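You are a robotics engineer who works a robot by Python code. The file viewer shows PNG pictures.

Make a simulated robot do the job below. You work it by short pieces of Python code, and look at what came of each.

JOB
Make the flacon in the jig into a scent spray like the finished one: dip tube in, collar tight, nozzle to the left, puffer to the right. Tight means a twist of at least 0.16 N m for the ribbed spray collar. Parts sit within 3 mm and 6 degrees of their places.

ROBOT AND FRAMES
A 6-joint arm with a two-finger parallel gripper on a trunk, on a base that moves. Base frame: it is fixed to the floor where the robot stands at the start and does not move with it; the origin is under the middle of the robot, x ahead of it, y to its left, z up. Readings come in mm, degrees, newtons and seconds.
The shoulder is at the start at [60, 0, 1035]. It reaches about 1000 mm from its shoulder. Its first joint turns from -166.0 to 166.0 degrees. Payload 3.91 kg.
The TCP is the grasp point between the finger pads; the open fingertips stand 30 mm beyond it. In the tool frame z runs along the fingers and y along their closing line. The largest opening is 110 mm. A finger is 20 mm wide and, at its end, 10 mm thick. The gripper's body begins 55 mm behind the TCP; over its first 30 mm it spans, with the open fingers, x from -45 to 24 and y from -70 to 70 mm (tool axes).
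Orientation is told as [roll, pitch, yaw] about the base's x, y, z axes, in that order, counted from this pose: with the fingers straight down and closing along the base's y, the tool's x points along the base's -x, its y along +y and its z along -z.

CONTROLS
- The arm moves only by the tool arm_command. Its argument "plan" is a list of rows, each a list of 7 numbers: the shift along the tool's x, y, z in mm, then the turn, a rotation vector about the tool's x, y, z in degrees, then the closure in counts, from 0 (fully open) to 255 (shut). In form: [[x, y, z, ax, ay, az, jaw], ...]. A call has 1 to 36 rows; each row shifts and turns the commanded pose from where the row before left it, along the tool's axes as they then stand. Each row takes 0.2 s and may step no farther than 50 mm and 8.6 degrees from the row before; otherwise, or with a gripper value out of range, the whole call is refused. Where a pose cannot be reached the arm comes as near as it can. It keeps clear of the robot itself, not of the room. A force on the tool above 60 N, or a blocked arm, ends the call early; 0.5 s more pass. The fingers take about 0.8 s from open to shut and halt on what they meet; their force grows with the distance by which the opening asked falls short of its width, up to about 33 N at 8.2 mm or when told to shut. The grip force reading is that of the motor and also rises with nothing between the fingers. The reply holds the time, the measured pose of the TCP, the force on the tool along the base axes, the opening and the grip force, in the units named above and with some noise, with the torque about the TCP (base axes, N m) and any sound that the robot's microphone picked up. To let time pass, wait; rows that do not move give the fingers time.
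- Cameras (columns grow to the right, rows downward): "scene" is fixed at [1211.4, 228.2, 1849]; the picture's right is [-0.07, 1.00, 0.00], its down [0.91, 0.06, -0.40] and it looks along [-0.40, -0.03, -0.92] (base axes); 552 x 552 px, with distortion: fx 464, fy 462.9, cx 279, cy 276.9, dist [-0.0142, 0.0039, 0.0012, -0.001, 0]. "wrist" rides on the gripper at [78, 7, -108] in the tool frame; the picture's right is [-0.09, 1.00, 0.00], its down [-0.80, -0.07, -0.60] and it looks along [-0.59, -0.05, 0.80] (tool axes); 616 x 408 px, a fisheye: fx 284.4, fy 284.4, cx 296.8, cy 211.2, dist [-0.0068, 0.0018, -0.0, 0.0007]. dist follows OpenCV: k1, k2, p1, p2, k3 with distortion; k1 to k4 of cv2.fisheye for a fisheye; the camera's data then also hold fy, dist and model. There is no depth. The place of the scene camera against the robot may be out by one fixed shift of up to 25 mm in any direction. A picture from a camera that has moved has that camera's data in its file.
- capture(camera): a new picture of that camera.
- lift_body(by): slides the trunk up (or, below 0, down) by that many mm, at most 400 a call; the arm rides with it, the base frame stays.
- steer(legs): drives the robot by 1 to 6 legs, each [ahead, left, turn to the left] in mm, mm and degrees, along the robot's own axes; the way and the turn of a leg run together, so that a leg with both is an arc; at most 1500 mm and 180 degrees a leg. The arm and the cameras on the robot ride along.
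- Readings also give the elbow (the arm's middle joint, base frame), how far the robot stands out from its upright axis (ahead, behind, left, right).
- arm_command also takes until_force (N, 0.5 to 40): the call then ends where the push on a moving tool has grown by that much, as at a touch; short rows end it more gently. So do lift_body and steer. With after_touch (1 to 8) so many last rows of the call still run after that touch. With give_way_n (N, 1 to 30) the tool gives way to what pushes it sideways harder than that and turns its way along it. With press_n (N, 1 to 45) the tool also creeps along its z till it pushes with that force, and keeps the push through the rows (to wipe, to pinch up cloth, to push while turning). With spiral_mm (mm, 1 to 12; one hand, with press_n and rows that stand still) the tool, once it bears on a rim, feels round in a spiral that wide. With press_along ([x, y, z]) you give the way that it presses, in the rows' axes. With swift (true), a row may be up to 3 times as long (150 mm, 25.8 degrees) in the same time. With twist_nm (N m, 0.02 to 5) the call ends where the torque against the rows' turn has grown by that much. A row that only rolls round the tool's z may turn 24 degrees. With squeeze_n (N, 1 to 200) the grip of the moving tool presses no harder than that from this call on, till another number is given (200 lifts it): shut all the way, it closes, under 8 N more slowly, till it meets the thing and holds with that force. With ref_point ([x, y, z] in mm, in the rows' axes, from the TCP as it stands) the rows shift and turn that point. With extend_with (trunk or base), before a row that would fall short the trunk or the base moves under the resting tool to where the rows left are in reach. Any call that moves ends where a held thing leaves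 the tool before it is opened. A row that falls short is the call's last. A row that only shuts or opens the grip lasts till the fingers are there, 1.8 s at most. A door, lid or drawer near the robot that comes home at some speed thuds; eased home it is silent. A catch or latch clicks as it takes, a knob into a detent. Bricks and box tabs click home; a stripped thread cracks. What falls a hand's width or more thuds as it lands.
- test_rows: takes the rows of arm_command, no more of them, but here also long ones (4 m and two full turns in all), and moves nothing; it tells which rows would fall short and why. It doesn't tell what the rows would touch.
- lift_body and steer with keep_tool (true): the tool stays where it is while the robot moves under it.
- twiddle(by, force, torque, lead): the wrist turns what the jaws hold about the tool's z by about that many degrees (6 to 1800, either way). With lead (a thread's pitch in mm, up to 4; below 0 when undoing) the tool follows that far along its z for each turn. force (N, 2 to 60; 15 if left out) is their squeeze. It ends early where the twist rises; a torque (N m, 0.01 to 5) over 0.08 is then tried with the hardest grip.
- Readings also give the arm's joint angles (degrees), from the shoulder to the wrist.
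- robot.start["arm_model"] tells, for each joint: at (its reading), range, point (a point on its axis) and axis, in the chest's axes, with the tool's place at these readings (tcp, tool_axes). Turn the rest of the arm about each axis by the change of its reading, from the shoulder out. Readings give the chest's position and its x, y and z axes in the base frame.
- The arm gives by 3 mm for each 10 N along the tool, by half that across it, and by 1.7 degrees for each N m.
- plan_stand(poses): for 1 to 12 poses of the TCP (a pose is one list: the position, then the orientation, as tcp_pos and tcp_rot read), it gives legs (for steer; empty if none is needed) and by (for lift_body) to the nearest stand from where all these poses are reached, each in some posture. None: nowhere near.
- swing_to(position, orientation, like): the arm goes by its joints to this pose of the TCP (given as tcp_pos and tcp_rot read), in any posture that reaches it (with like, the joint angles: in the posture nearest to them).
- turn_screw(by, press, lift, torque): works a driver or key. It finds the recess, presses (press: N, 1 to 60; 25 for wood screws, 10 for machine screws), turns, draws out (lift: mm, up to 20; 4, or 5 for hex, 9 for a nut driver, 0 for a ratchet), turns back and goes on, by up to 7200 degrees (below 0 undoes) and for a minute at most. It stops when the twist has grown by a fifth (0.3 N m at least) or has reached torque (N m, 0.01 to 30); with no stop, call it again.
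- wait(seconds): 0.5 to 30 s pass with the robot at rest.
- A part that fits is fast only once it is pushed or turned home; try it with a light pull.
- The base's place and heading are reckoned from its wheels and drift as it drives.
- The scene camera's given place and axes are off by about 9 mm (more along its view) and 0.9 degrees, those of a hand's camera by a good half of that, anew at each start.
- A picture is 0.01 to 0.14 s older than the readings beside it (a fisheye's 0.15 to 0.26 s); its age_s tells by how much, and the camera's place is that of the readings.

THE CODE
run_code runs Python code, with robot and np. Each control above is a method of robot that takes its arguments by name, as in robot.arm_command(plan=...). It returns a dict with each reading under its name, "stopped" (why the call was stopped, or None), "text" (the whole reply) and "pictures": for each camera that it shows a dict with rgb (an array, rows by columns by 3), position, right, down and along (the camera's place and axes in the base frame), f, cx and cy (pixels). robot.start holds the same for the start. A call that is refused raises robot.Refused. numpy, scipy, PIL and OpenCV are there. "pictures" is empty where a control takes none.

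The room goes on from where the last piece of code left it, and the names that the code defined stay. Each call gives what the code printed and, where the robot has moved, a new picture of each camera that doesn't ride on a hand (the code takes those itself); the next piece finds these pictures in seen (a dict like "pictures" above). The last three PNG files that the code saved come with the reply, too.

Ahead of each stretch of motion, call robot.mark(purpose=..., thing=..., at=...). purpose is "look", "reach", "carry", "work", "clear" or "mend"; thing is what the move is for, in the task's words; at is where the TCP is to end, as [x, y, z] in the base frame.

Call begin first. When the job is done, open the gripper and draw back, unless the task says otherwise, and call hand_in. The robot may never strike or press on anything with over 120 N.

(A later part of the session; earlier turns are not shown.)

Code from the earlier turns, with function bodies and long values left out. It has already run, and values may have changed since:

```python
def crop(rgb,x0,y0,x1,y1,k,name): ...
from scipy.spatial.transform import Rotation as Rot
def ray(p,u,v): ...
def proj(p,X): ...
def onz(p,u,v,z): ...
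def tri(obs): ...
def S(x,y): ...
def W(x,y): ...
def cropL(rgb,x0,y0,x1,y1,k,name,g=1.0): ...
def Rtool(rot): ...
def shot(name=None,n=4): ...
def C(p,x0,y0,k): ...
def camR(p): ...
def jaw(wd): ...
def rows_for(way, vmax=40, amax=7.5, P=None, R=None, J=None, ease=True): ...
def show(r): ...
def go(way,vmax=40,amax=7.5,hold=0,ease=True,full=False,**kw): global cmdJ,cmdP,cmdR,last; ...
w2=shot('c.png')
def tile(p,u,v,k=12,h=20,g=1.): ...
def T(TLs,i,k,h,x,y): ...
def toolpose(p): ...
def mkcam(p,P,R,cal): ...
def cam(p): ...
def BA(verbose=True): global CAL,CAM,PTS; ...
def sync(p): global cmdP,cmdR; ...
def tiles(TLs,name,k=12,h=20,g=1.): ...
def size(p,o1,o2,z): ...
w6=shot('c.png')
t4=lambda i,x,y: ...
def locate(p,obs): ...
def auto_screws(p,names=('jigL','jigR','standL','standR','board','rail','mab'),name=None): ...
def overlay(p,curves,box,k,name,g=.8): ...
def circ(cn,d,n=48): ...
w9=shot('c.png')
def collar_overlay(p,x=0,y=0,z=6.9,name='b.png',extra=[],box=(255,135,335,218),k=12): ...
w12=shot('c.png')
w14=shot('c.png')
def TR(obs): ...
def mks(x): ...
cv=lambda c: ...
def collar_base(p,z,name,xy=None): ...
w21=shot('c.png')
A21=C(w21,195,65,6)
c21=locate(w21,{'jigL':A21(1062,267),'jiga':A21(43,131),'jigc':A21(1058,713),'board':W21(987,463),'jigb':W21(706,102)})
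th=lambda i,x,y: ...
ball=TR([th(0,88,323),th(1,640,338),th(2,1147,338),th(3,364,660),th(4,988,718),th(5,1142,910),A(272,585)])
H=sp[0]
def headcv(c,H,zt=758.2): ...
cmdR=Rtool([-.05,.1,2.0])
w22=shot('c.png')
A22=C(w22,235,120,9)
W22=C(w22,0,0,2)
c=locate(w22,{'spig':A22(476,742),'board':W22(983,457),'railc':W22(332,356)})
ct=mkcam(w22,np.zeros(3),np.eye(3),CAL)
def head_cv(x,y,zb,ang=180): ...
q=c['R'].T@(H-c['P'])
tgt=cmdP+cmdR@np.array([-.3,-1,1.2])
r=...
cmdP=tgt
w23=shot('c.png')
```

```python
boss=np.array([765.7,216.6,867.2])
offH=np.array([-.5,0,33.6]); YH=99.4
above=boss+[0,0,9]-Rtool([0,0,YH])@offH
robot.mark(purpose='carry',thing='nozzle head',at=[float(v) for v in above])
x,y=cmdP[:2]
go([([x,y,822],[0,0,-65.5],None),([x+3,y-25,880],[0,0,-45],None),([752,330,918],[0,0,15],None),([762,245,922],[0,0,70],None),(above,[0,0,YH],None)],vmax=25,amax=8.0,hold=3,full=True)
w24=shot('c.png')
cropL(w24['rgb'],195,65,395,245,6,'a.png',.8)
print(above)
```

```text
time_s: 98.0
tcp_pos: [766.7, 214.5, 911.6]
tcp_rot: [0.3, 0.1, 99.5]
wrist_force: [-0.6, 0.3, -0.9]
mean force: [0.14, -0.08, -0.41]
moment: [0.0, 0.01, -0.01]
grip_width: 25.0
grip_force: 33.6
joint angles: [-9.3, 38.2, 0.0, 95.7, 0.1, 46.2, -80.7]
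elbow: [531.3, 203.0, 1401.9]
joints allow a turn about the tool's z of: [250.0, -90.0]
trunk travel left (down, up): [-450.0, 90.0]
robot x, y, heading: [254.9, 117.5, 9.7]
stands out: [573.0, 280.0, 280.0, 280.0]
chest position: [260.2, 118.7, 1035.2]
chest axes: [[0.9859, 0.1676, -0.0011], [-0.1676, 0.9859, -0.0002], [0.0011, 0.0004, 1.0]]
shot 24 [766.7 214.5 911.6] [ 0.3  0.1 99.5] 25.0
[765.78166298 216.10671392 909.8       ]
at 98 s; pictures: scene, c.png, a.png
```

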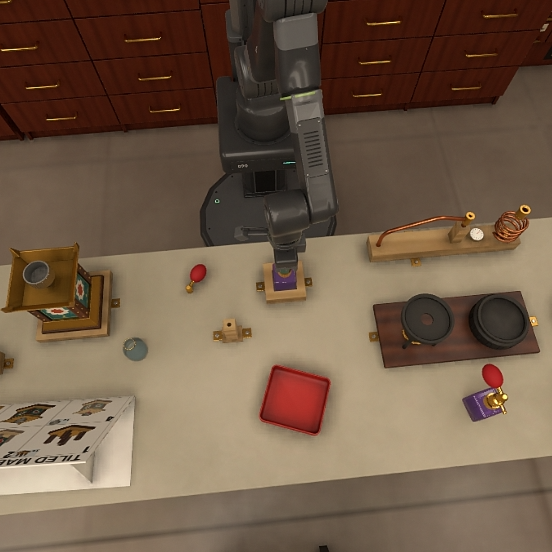

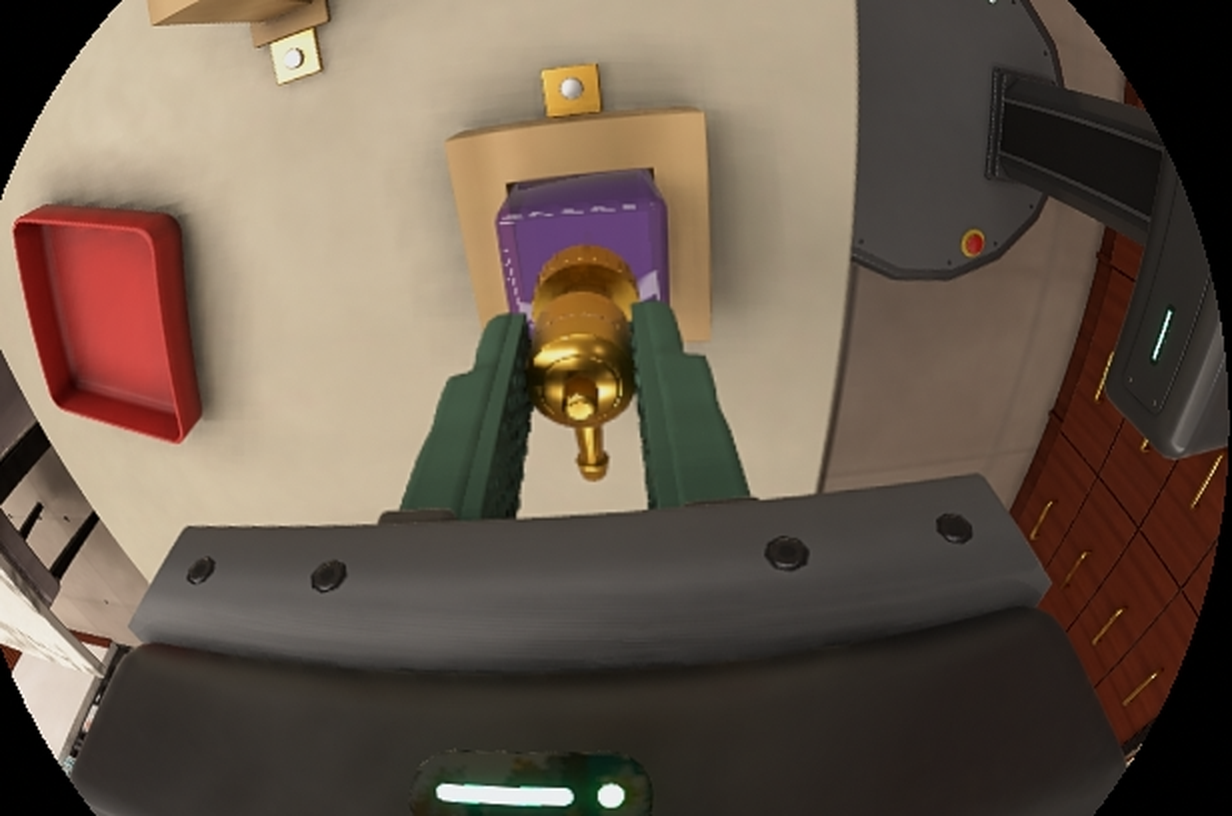

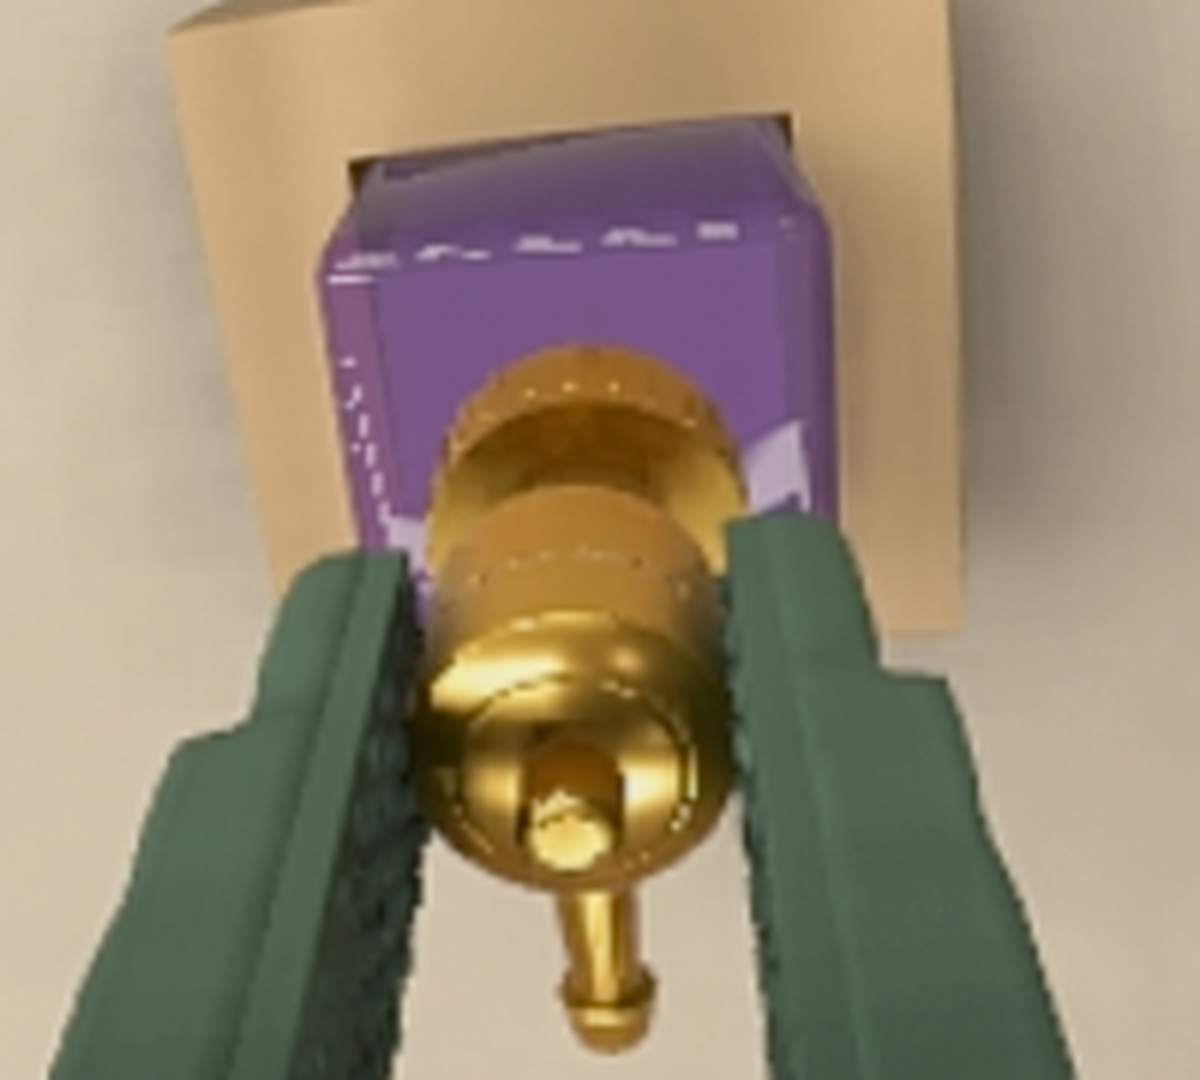

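```python
A24=C(w24,195,65,6);W24=C(w24,0,0,2)
c=locate(w24,{'jigR':W24(571,88.5),'standL':W24(293.5,58),'jigd':A24(165,37),'jigb':A24(963,629),'jiga':W24(704,112)})
print('boss in tool',c['R'].T@(boss-c['P']))
def colcv(c,xy,z=841.2):
    o=np.array([xy[0],xy[1],z]); return [(c,circ(o,32),(0,255,255)),(c,circ(o+[0,0,17],31.5),(0,255,0)),(c,circ(o+[0,0,17],18.2),(255,0,0))]
def box_cv(c,xy,yaw,a=52,b=56,z=832):
    Rz=Rot.from_euler('z',yaw,degrees=True).as_matrix(); t=np.linspace(-1,1,15); pts=[]
    for s_ in (-1,1): pts+=[[s_*a/2,u*b/2,0] for u in t]+[[u*a/2,s_*b/2,0] for u in t]
    return [(c,np.array(pts)@Rz.T+[xy[0],xy[1],z],(255,255,0))]
overlay(w24,colcv(c,boss)+head_cv(-.5,0,33.6)[:1]+box_cv(c,boss,9.4),(240,75,345,180),10,'b.png')
```

```text
d [-0.01 -0.58 -0.45 -0.    0.03 -0.  ] res [-0.1 -0.2  0.2  0.3 -0.1 -0.6  0.2  0.  -0.2  0.4]
P [766.66 214.18 911.54] [ 0.37  0.   99.55]
boss in tool [-2.54369024  0.2565155  44.34740114]
at 98 s; pictures: b.png
```

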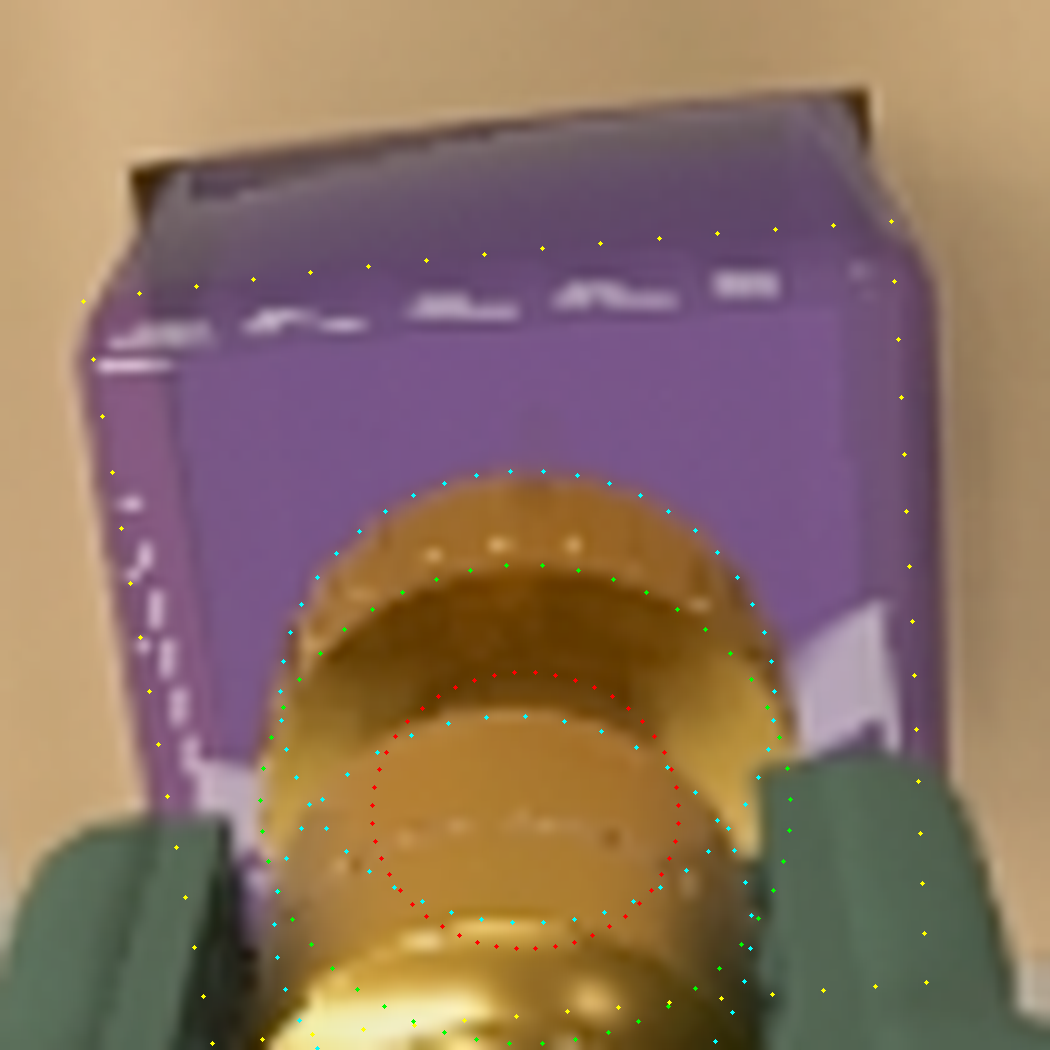

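```python
robot.mark(purpose='carry',thing='nozzle head',at=[765.7,216.2,903])
r=robot.arm_command(plan=[[-1.6,.2,3,0,0,0,255],[0,0,3.5,0,0,0,255],[0,0,1.5,0,0,0,255]]+[[0,0,0,0,0,0,255]]*2); last=r; show(r)
w25=shot('c.png')
cropL(w25['rgb'],195,35,395,215,6,'a.png',.8)
print(auto_screws(w25).keys())
```

```text
{'time_s': 99.1, 'stopped': None, 'tcp_pos': [765.0, 216.8, 903.5], 'tcp_rot': [0.3, 0.1, 99.4], 'wrist_force': [0.1, -0.2, -1.1], 'moment': [-0.03, 0.02, 0.0], 'grip_width': 25.0, 'grip_force': 33.6}
shot 25 [765.  216.8 903.5] [ 0.3  0.1 99.4] 25.0
dict_keys(['jigR'])
at 99 s; pictures: scene, c.png, a.png
```

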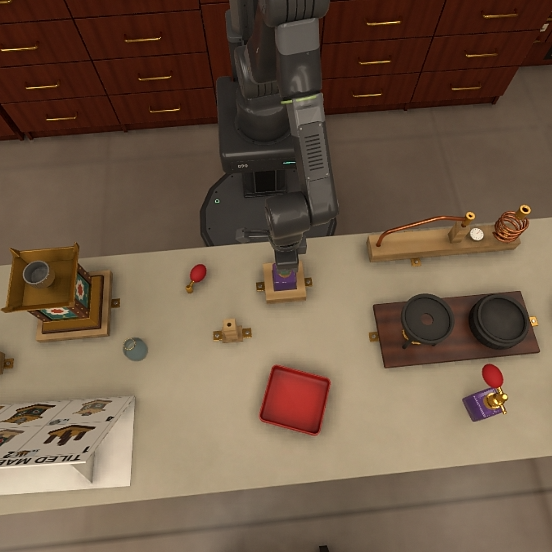

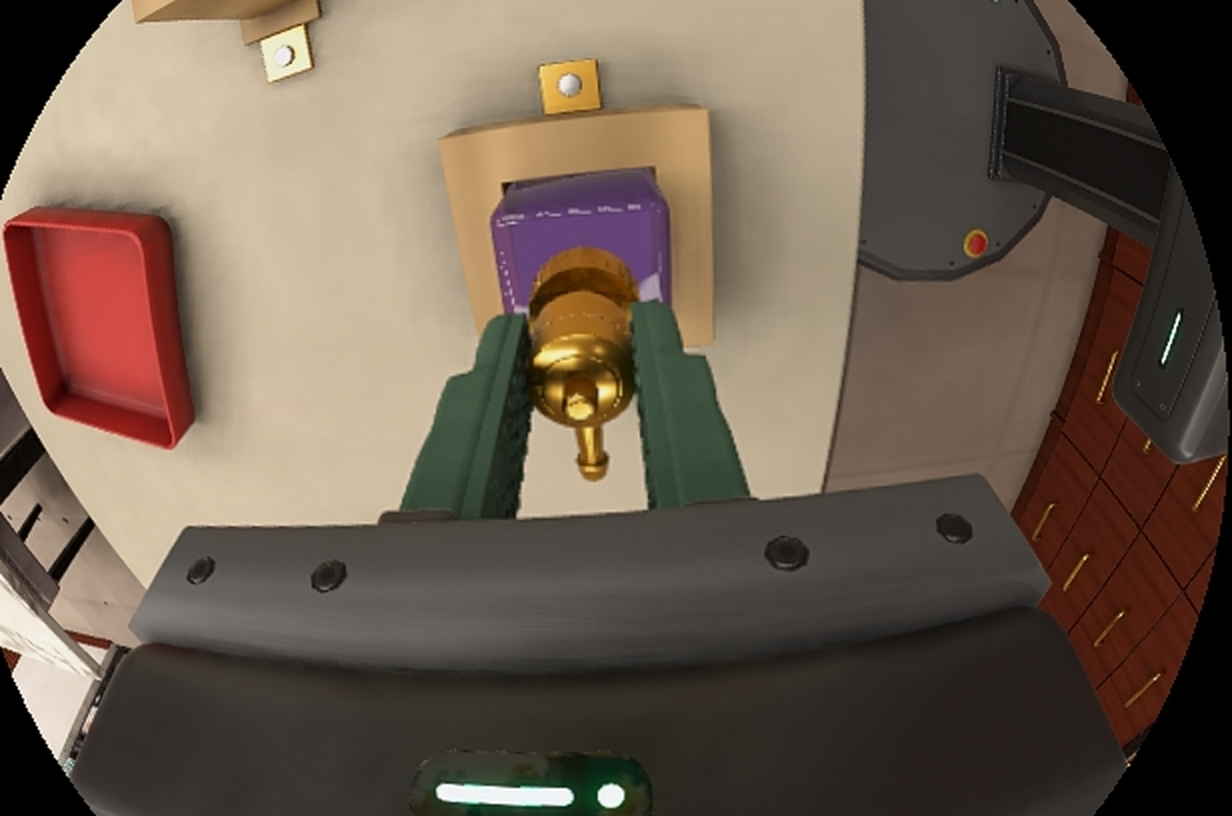

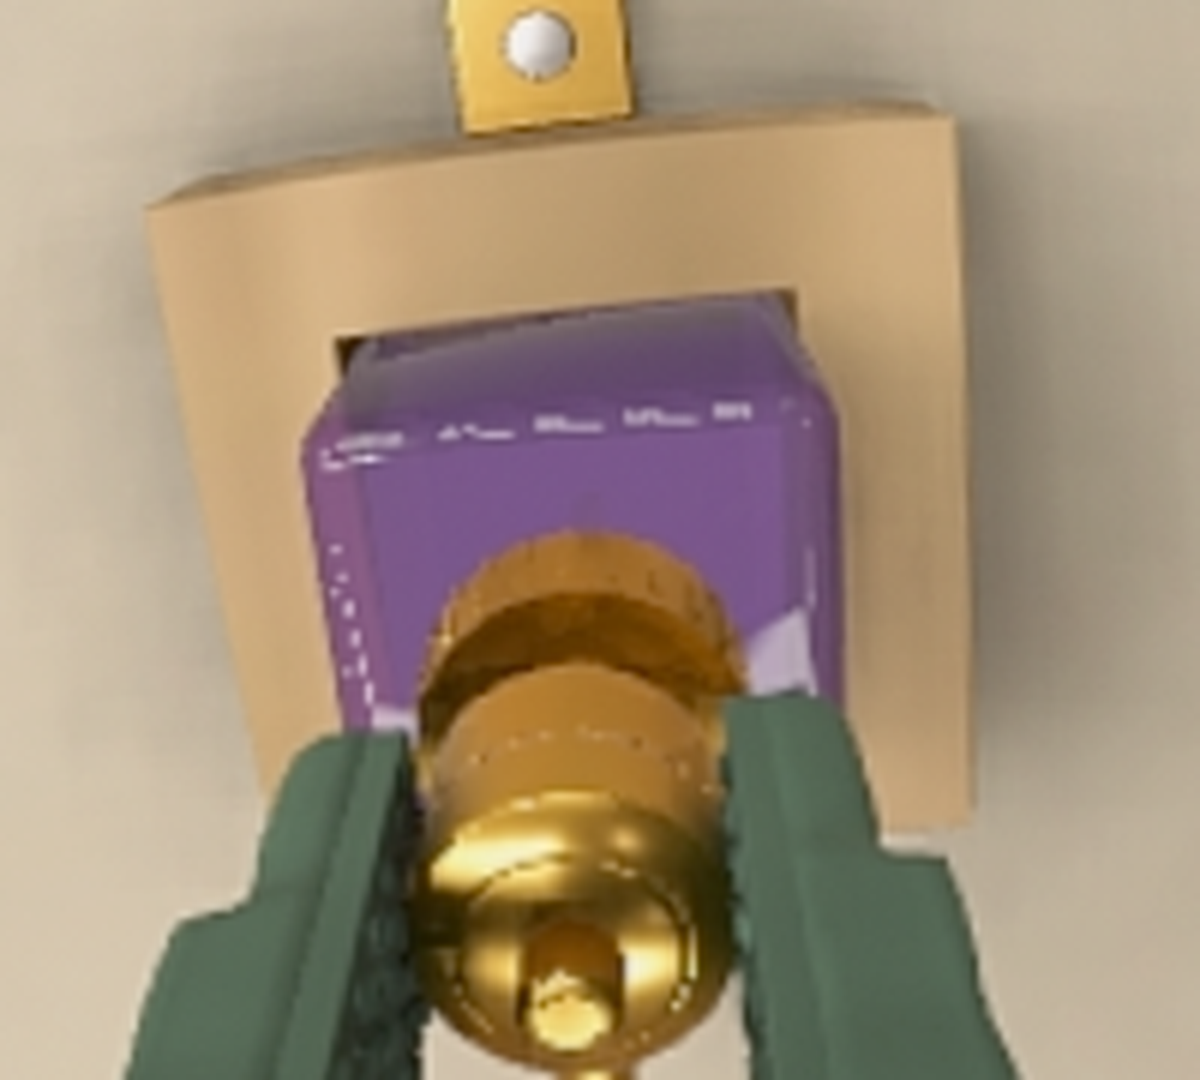

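```python
A25=C(w25,195,35,6);W25=C(w25,0,0,2)
boss=np.array([765.35,216.55,867.2])
c=locate(w25,{'jigR':A25(540,44),'standL':W25(283.5,55),'jigd':A25(145,210),'jigb':A25(974,823),'jiga':A25(955,119)})
print('boss in tool',c['R'].T@(boss-c['P']))
overlay(w25,colcv(c,boss)+head_cv(-.4,0,33.6)[:1]+box_cv(c,boss,9.8,54.5,56),(240,75,345,180),10,'b.png')
```

```text
d [ 1.33 -0.41 -0.87  0.03  0.01  0.04] res [-0.2 -0.1  0.3  0.2  0.  -0.3  0.1  0.2 -0.3  0. ]
P [766.1  216.07 903.07] [ 3.000e-01 -3.000e-02  9.949e+01]
boss in tool [-0.57559599  0.46984002 35.87255526]
at 99 s; pictures: b.png
```

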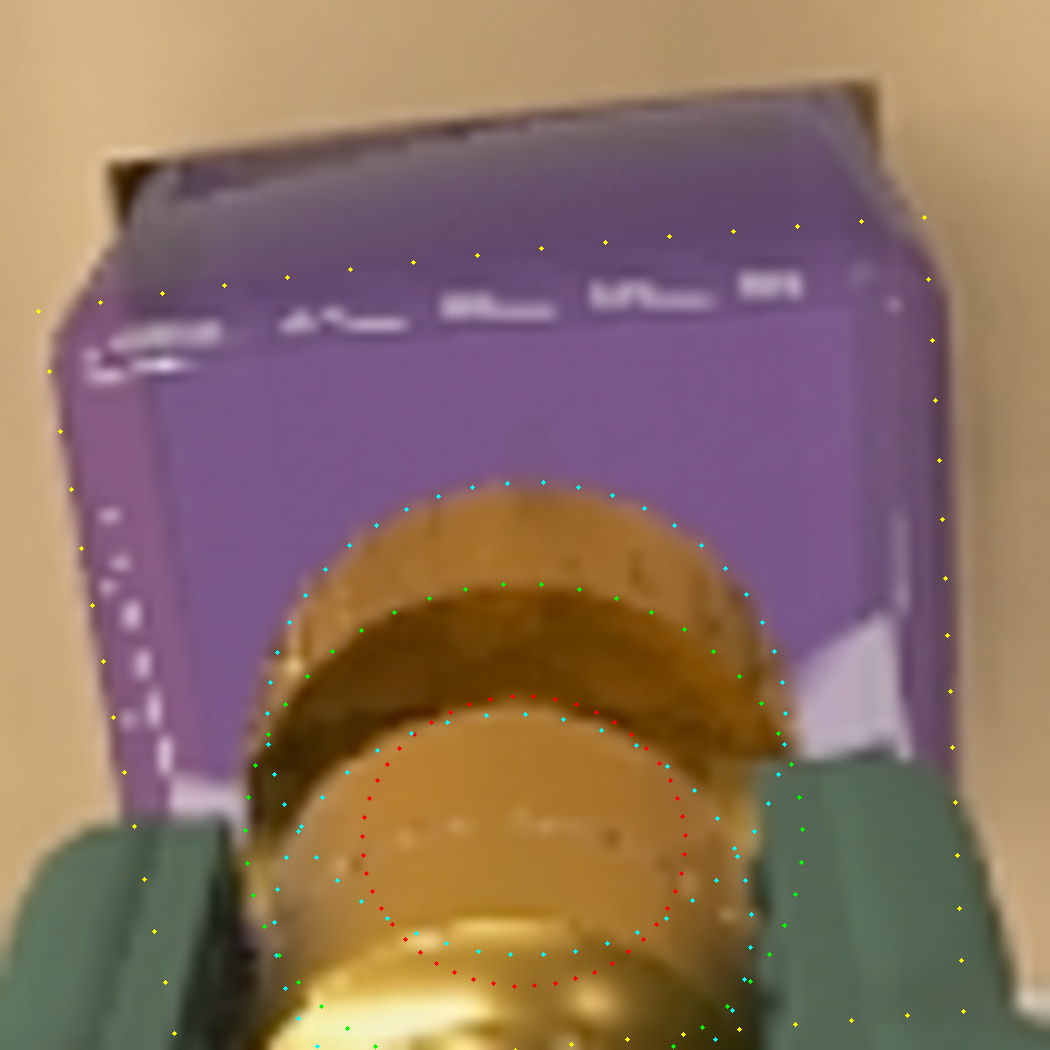

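```python
robot.mark(purpose='carry',thing='nozzle head',at=[765.5,216.2,892])
r=robot.arm_command(plan=[[-.2,.45,1.2,0,0,0,255]]+[[0,0,1.3,0,0,0,255]]*10,until_force=5); last=r; print(r['text'])
w26=shot('c.png')
cropL(w26['rgb'],195,35,395,215,6,'a.png',.8)
```

```text
time_s: 100.9
tcp_pos: [765.2, 216.8, 899.0]
tcp_rot: [0.3, 0.1, 99.4]
wrist_force: [-0.1, -1.1, -1.0]
moment: [-0.03, -0.01, 0.01]
grip_width: 25.0
grip_force: 32.9
joint angles: [-9.6, 39.7, 0.0, 96.2, 0.1, 44.4, -80.3]
elbow: [540.9, 210.0, 1400.8]
joints allow a turn about the tool's z of: [250.0, -90.0]
trunk travel left (down, up): [-450.0, 90.0]
robot x, y, heading: [254.9, 117.5, 9.7]
stands out: [572.0, 280.0, 280.0, 280.0]
chest position: [260.3, 118.6, 1035.1]
chest axes: [[0.9859, 0.1676, -0.0012], [-0.1676, 0.9859, -0.0001], [0.0012, 0.0003, 1.0]]
stopped in row 6: the force on the tool changed by as much as was asked; the commanded pose now lies on the row's line, as far along as the tool got
shot 26 [765.2 216.8 899. ] [ 0.3  0.1 99.4] 25.0
at 101 s; pictures: scene, c.png, a.png
```

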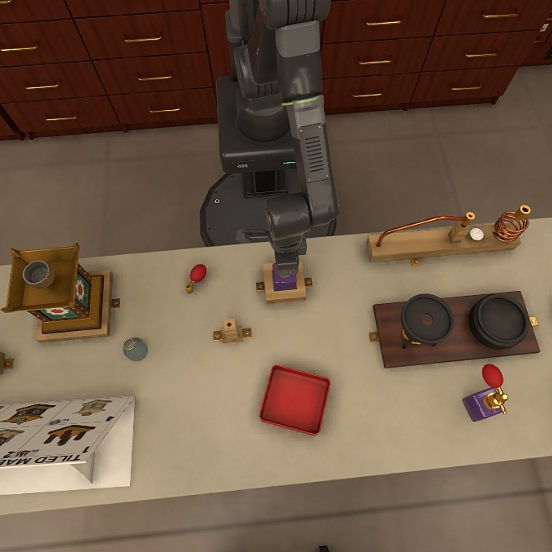

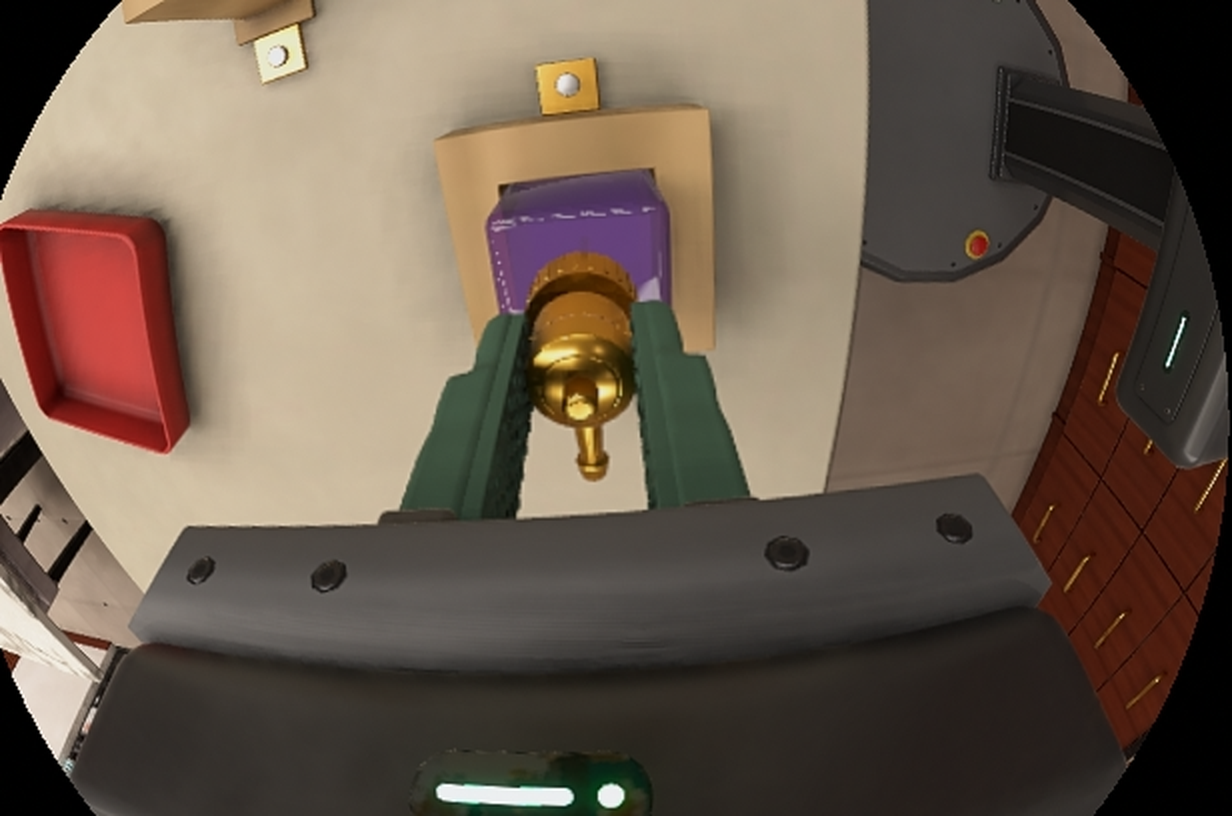

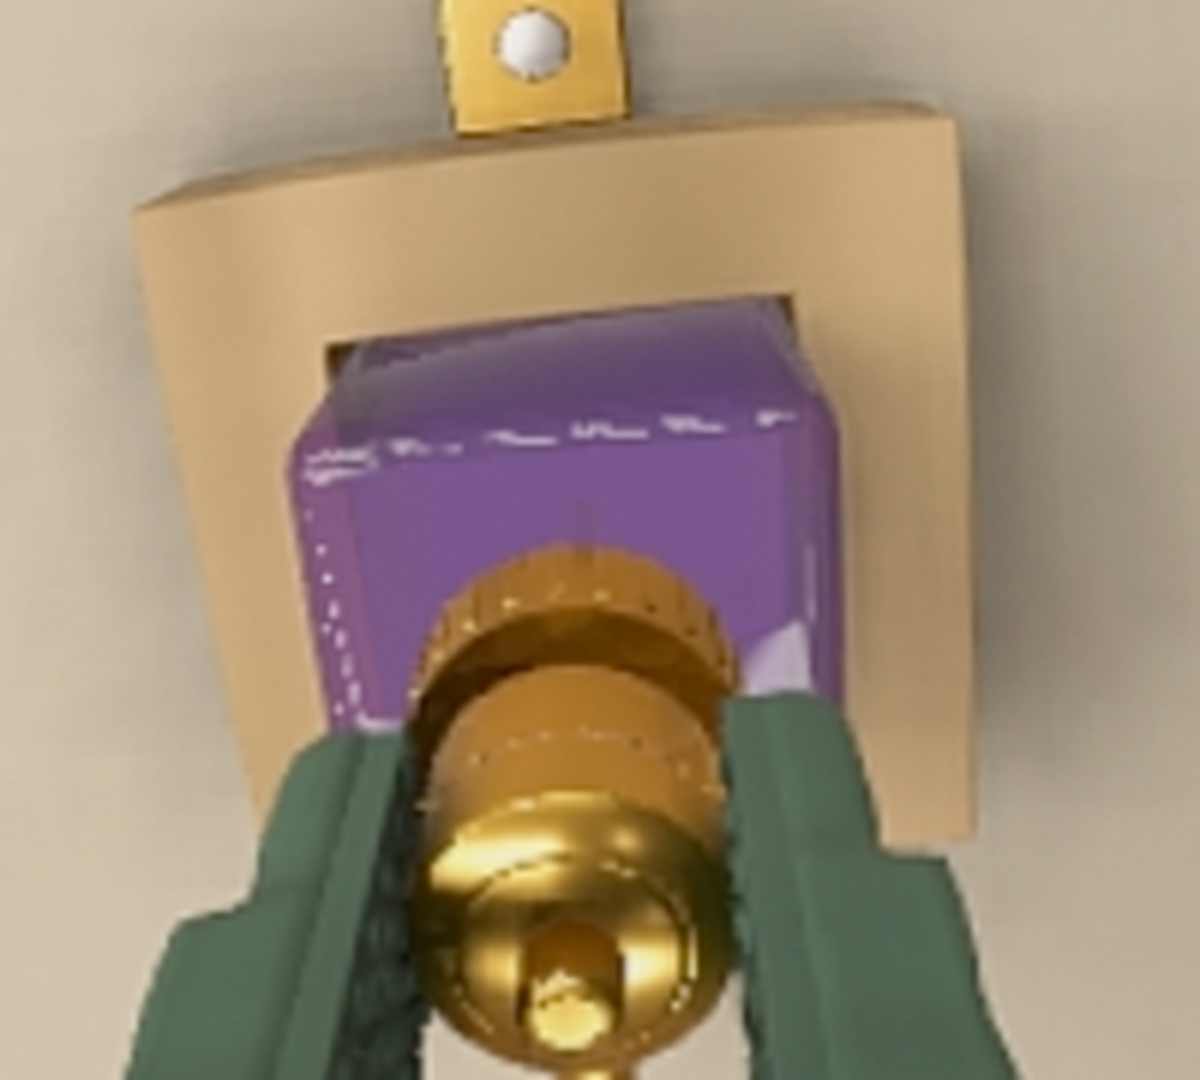

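```python
robot.mark(purpose='work',thing='nozzle head',at=[765.5,216.2,892])
r=robot.arm_command(plan=[[0,0,1.2,0,0,0,255]]*13,until_force=20); last=r; print(r['text'])
w27=shot('c.png')
cropL(w27['rgb'],195,35,395,215,6,'a.png',.8)
```

```text
time_s: 104.1
tcp_pos: [765.4, 215.3, 894.2]
tcp_rot: [0.2, 0.0, 99.5]
wrist_force: [-2.1, -1.3, 2.3]
moment: [0.0, 0.05, 0.02]
grip_width: 25.0
grip_force: 33.1
joint angles: [-9.6, 40.4, 0.0, 96.3, 0.2, 43.5, -80.5]
elbow: [543.5, 207.2, 1393.3]
joints allow a turn about the tool's z of: [250.0, -90.0]
trunk travel left (down, up): [-450.0, 90.0]
robot x, y, heading: [254.9, 117.5, 9.8]
stands out: [572.0, 280.0, 280.0, 280.0]
chest position: [260.0, 118.6, 1035.0]
chest axes: [[0.9858, 0.1677, -0.0009], [-0.1677, 0.9858, -0.0001], [0.0008, 0.0002, 1.0]]
heard: snap
stopped in row 13: the force on the tool changed by as much as was asked; the commanded pose now lies on the row's line, as far along as the tool got
shot 27 [765.4 215.3 894.2] [ 0.2  0.  99.5] 25.0
at 104 s; pictures: scene, c.png, a.png
```

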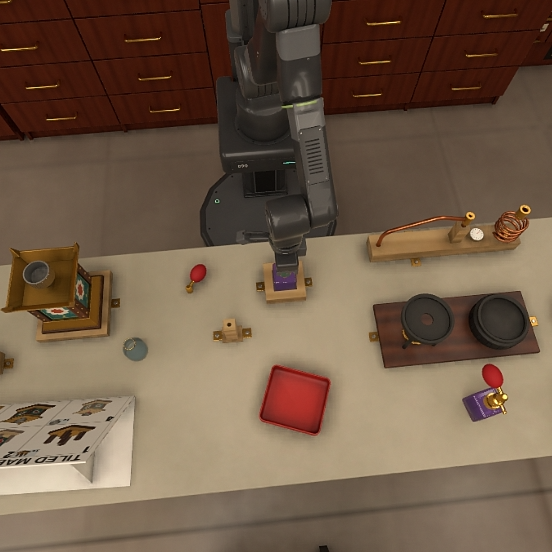

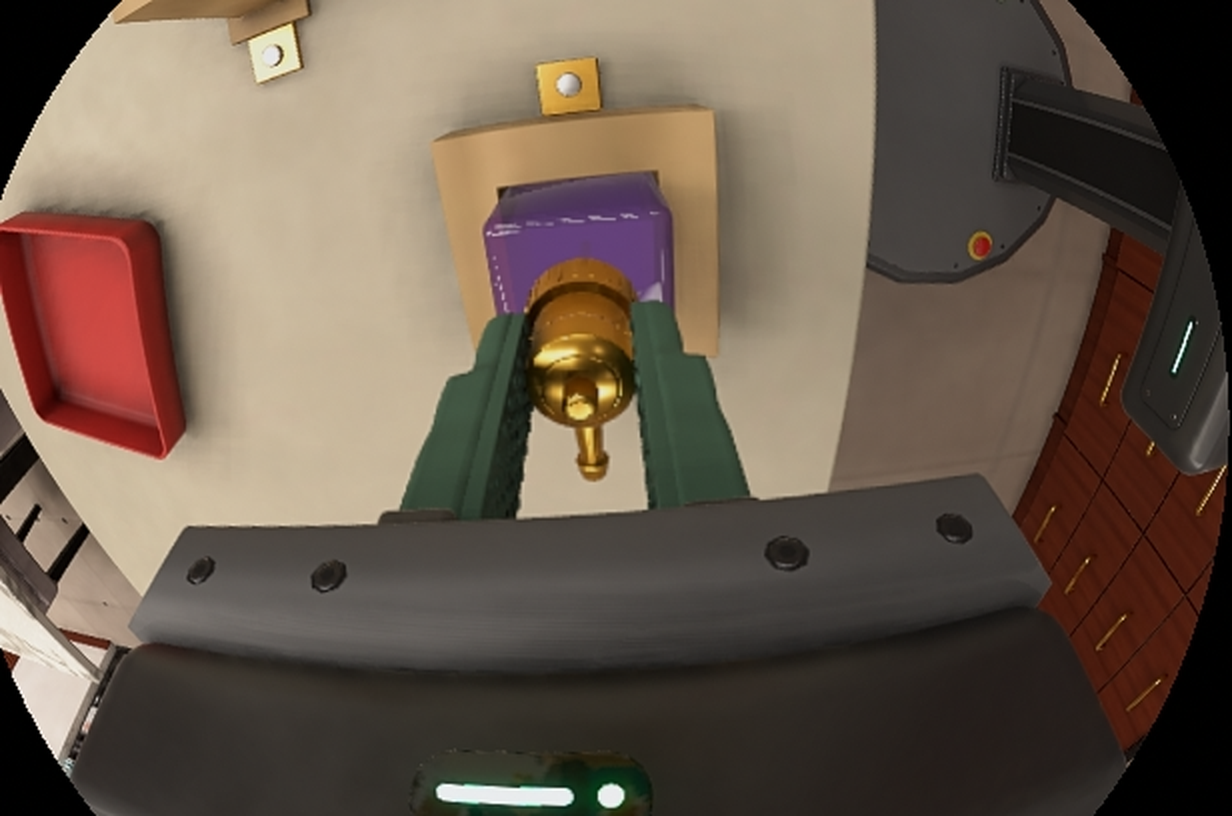

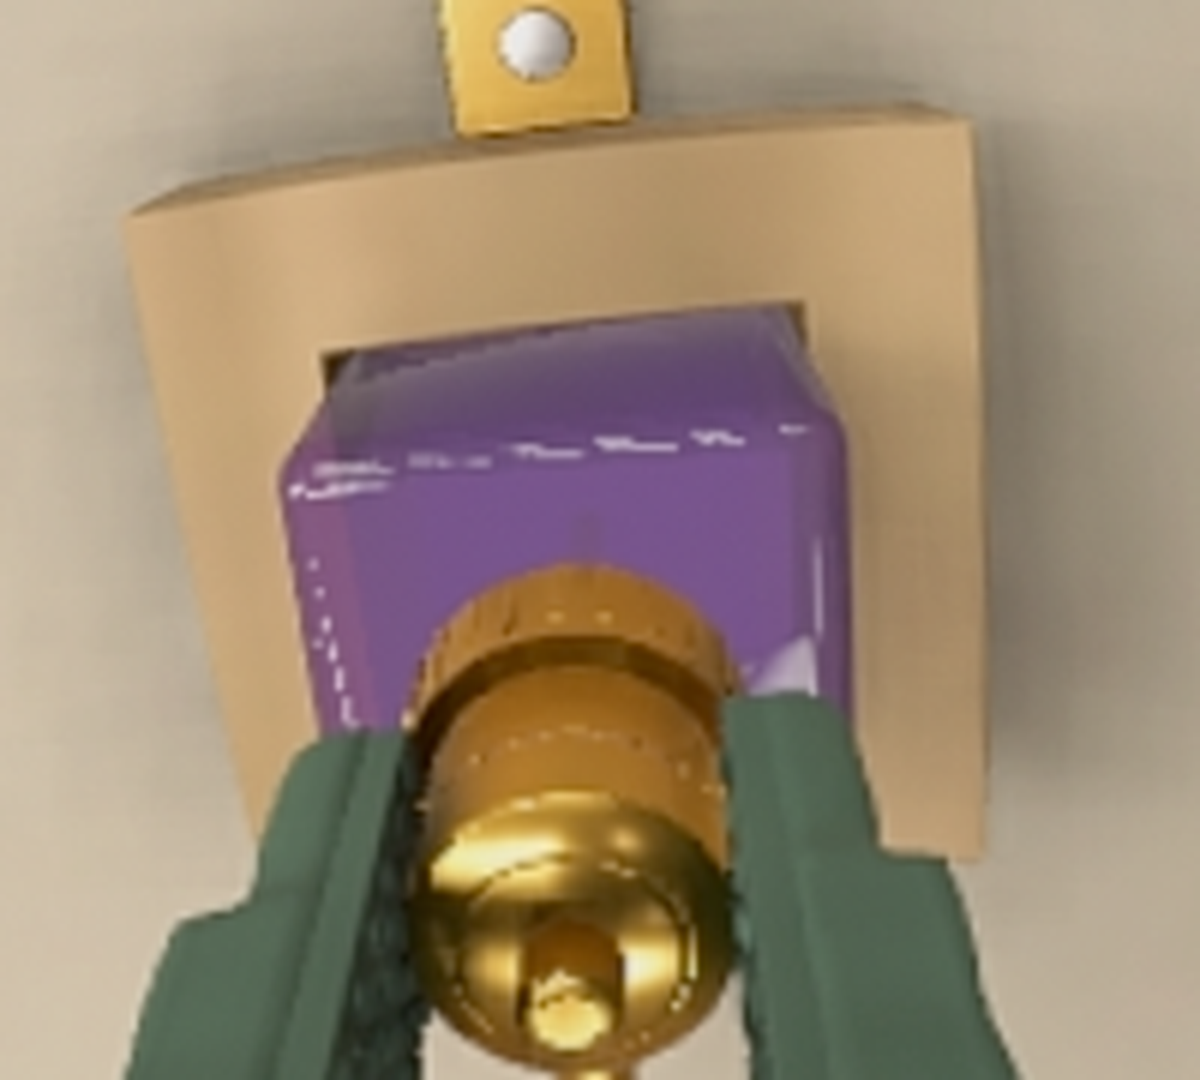

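```python
A27=C(w27,195,35,6);W27=C(w27,0,0,2)
c=locate(w27,{'jigR':A27(537,43),'standL':W27(272.5,55),'jigd':A27(124,217),'jigb':A27(986,861),'jiga':A27(973,123)})
print('boss in tool',c['R'].T@(boss-c['P']),'head bottom z',(c['P']+c['R']@offH))
overlay(w27,colcv(c,boss)+head_cv(-.4,0,33.6)[:1]+box_cv(c,boss,9.8,54.5,56),(240,75,345,180),10,'b.png')
```

```text
d [ 0.56  0.12 -1.24  0.01 -0.02  0.07] res [-0.   0.1  0.1 -0.  -0.1 -0.1  0.3 -0.3 -0.3  0.3]
P [765.76 216.25 892.48] [ 1.60e-01 -7.00e-02  9.96e+01]
boss in tool [-0.3334522   0.28451446 25.28548582] head bottom z [765.57781579 216.76828182 858.88493622]
at 104 s; pictures: b.png
```

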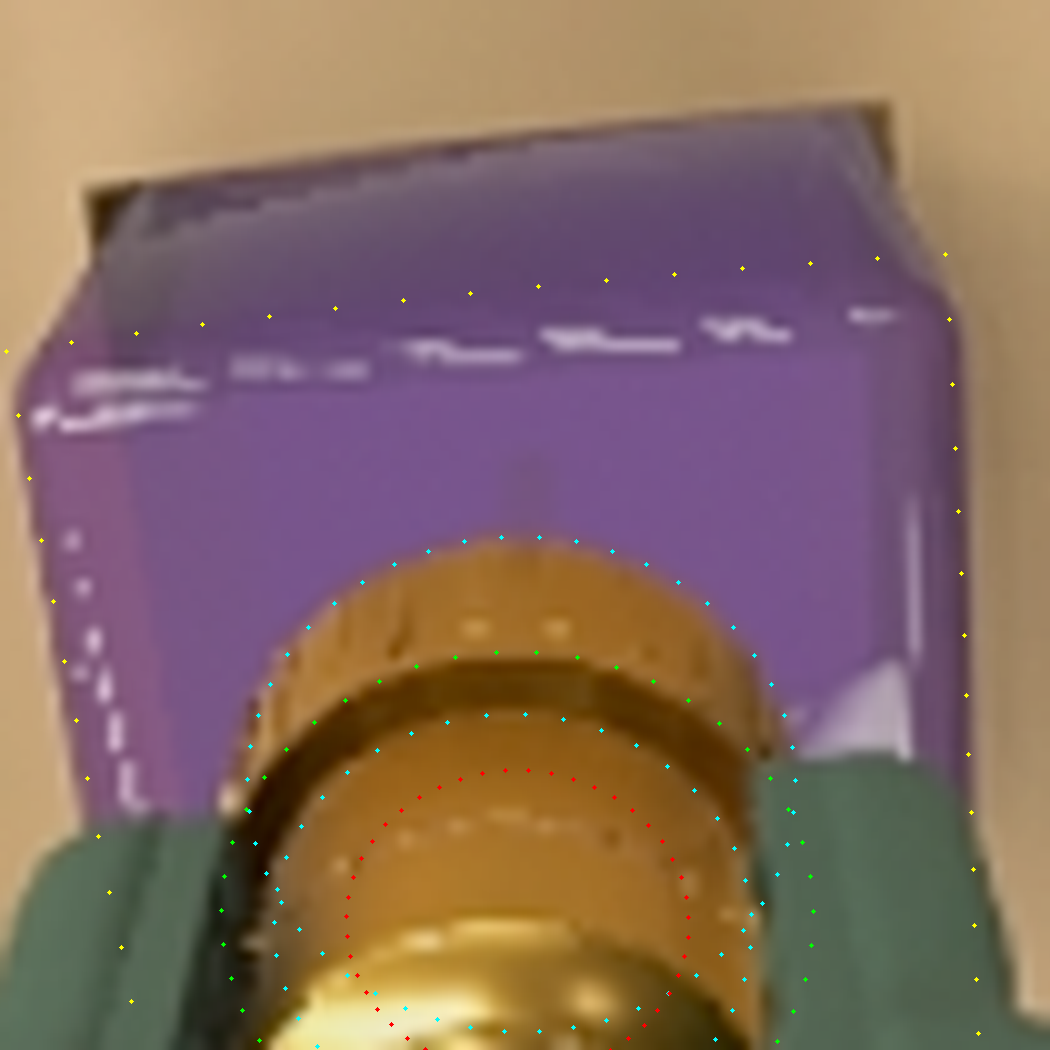

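```python
robot.mark(purpose='work',thing='nozzle head',at=[765.7,216.2,894])
r=robot.arm_command(plan=[[0,0,-1.1,0,0,0,255]]*2+[[0,0,0,0,0,0,255]]*4); last=r; print(r['text'])
w28=shot('c.png')
cropL(w28['rgb'],195,35,395,215,6,'a.png',.8)
pf=np.array([799,-20,780.])
VP=[w2,w6,w9,w12,w14,w21]
TLp=[(p,*[int(round(v)) for v in proj(cam(p),pf+[-25,8,0])]) for p in VP]
tiles(TLp,'b.png',6,44)
```

```text
time_s: 105.4
tcp_pos: [765.1, 215.5, 894.6]
tcp_rot: [0.1, -0.1, 99.5]
wrist_force: [0.4, -0.2, -3.3]
mean force: [-0.28, -0.11, -3.94]
moment: [-0.06, 0.0, 0.03]
grip_width: 25.0
grip_force: 33.3
joint angles: [-9.6, 40.2, 0.0, 96.5, 0.1, 43.3, -80.3]
elbow: [546.3, 204.4, 1393.6]
joints allow a turn about the tool's z of: [250.0, -90.0]
trunk travel left (down, up): [-450.0, 90.0]
robot x, y, heading: [254.9, 117.5, 9.7]
stands out: [572.0, 280.0, 280.0, 280.0]
chest position: [260.5, 118.7, 1035.2]
chest axes: [[0.9858, 0.1676, -0.0014], [-0.1676, 0.9859, -0.0002], [0.0013, 0.0004, 1.0]]
shot 28 [765.1 215.5 894.6] [ 0.1 -0.1 99.5] 25.0
at 105 s; pictures: scene, c.png, a.png, b.png
```

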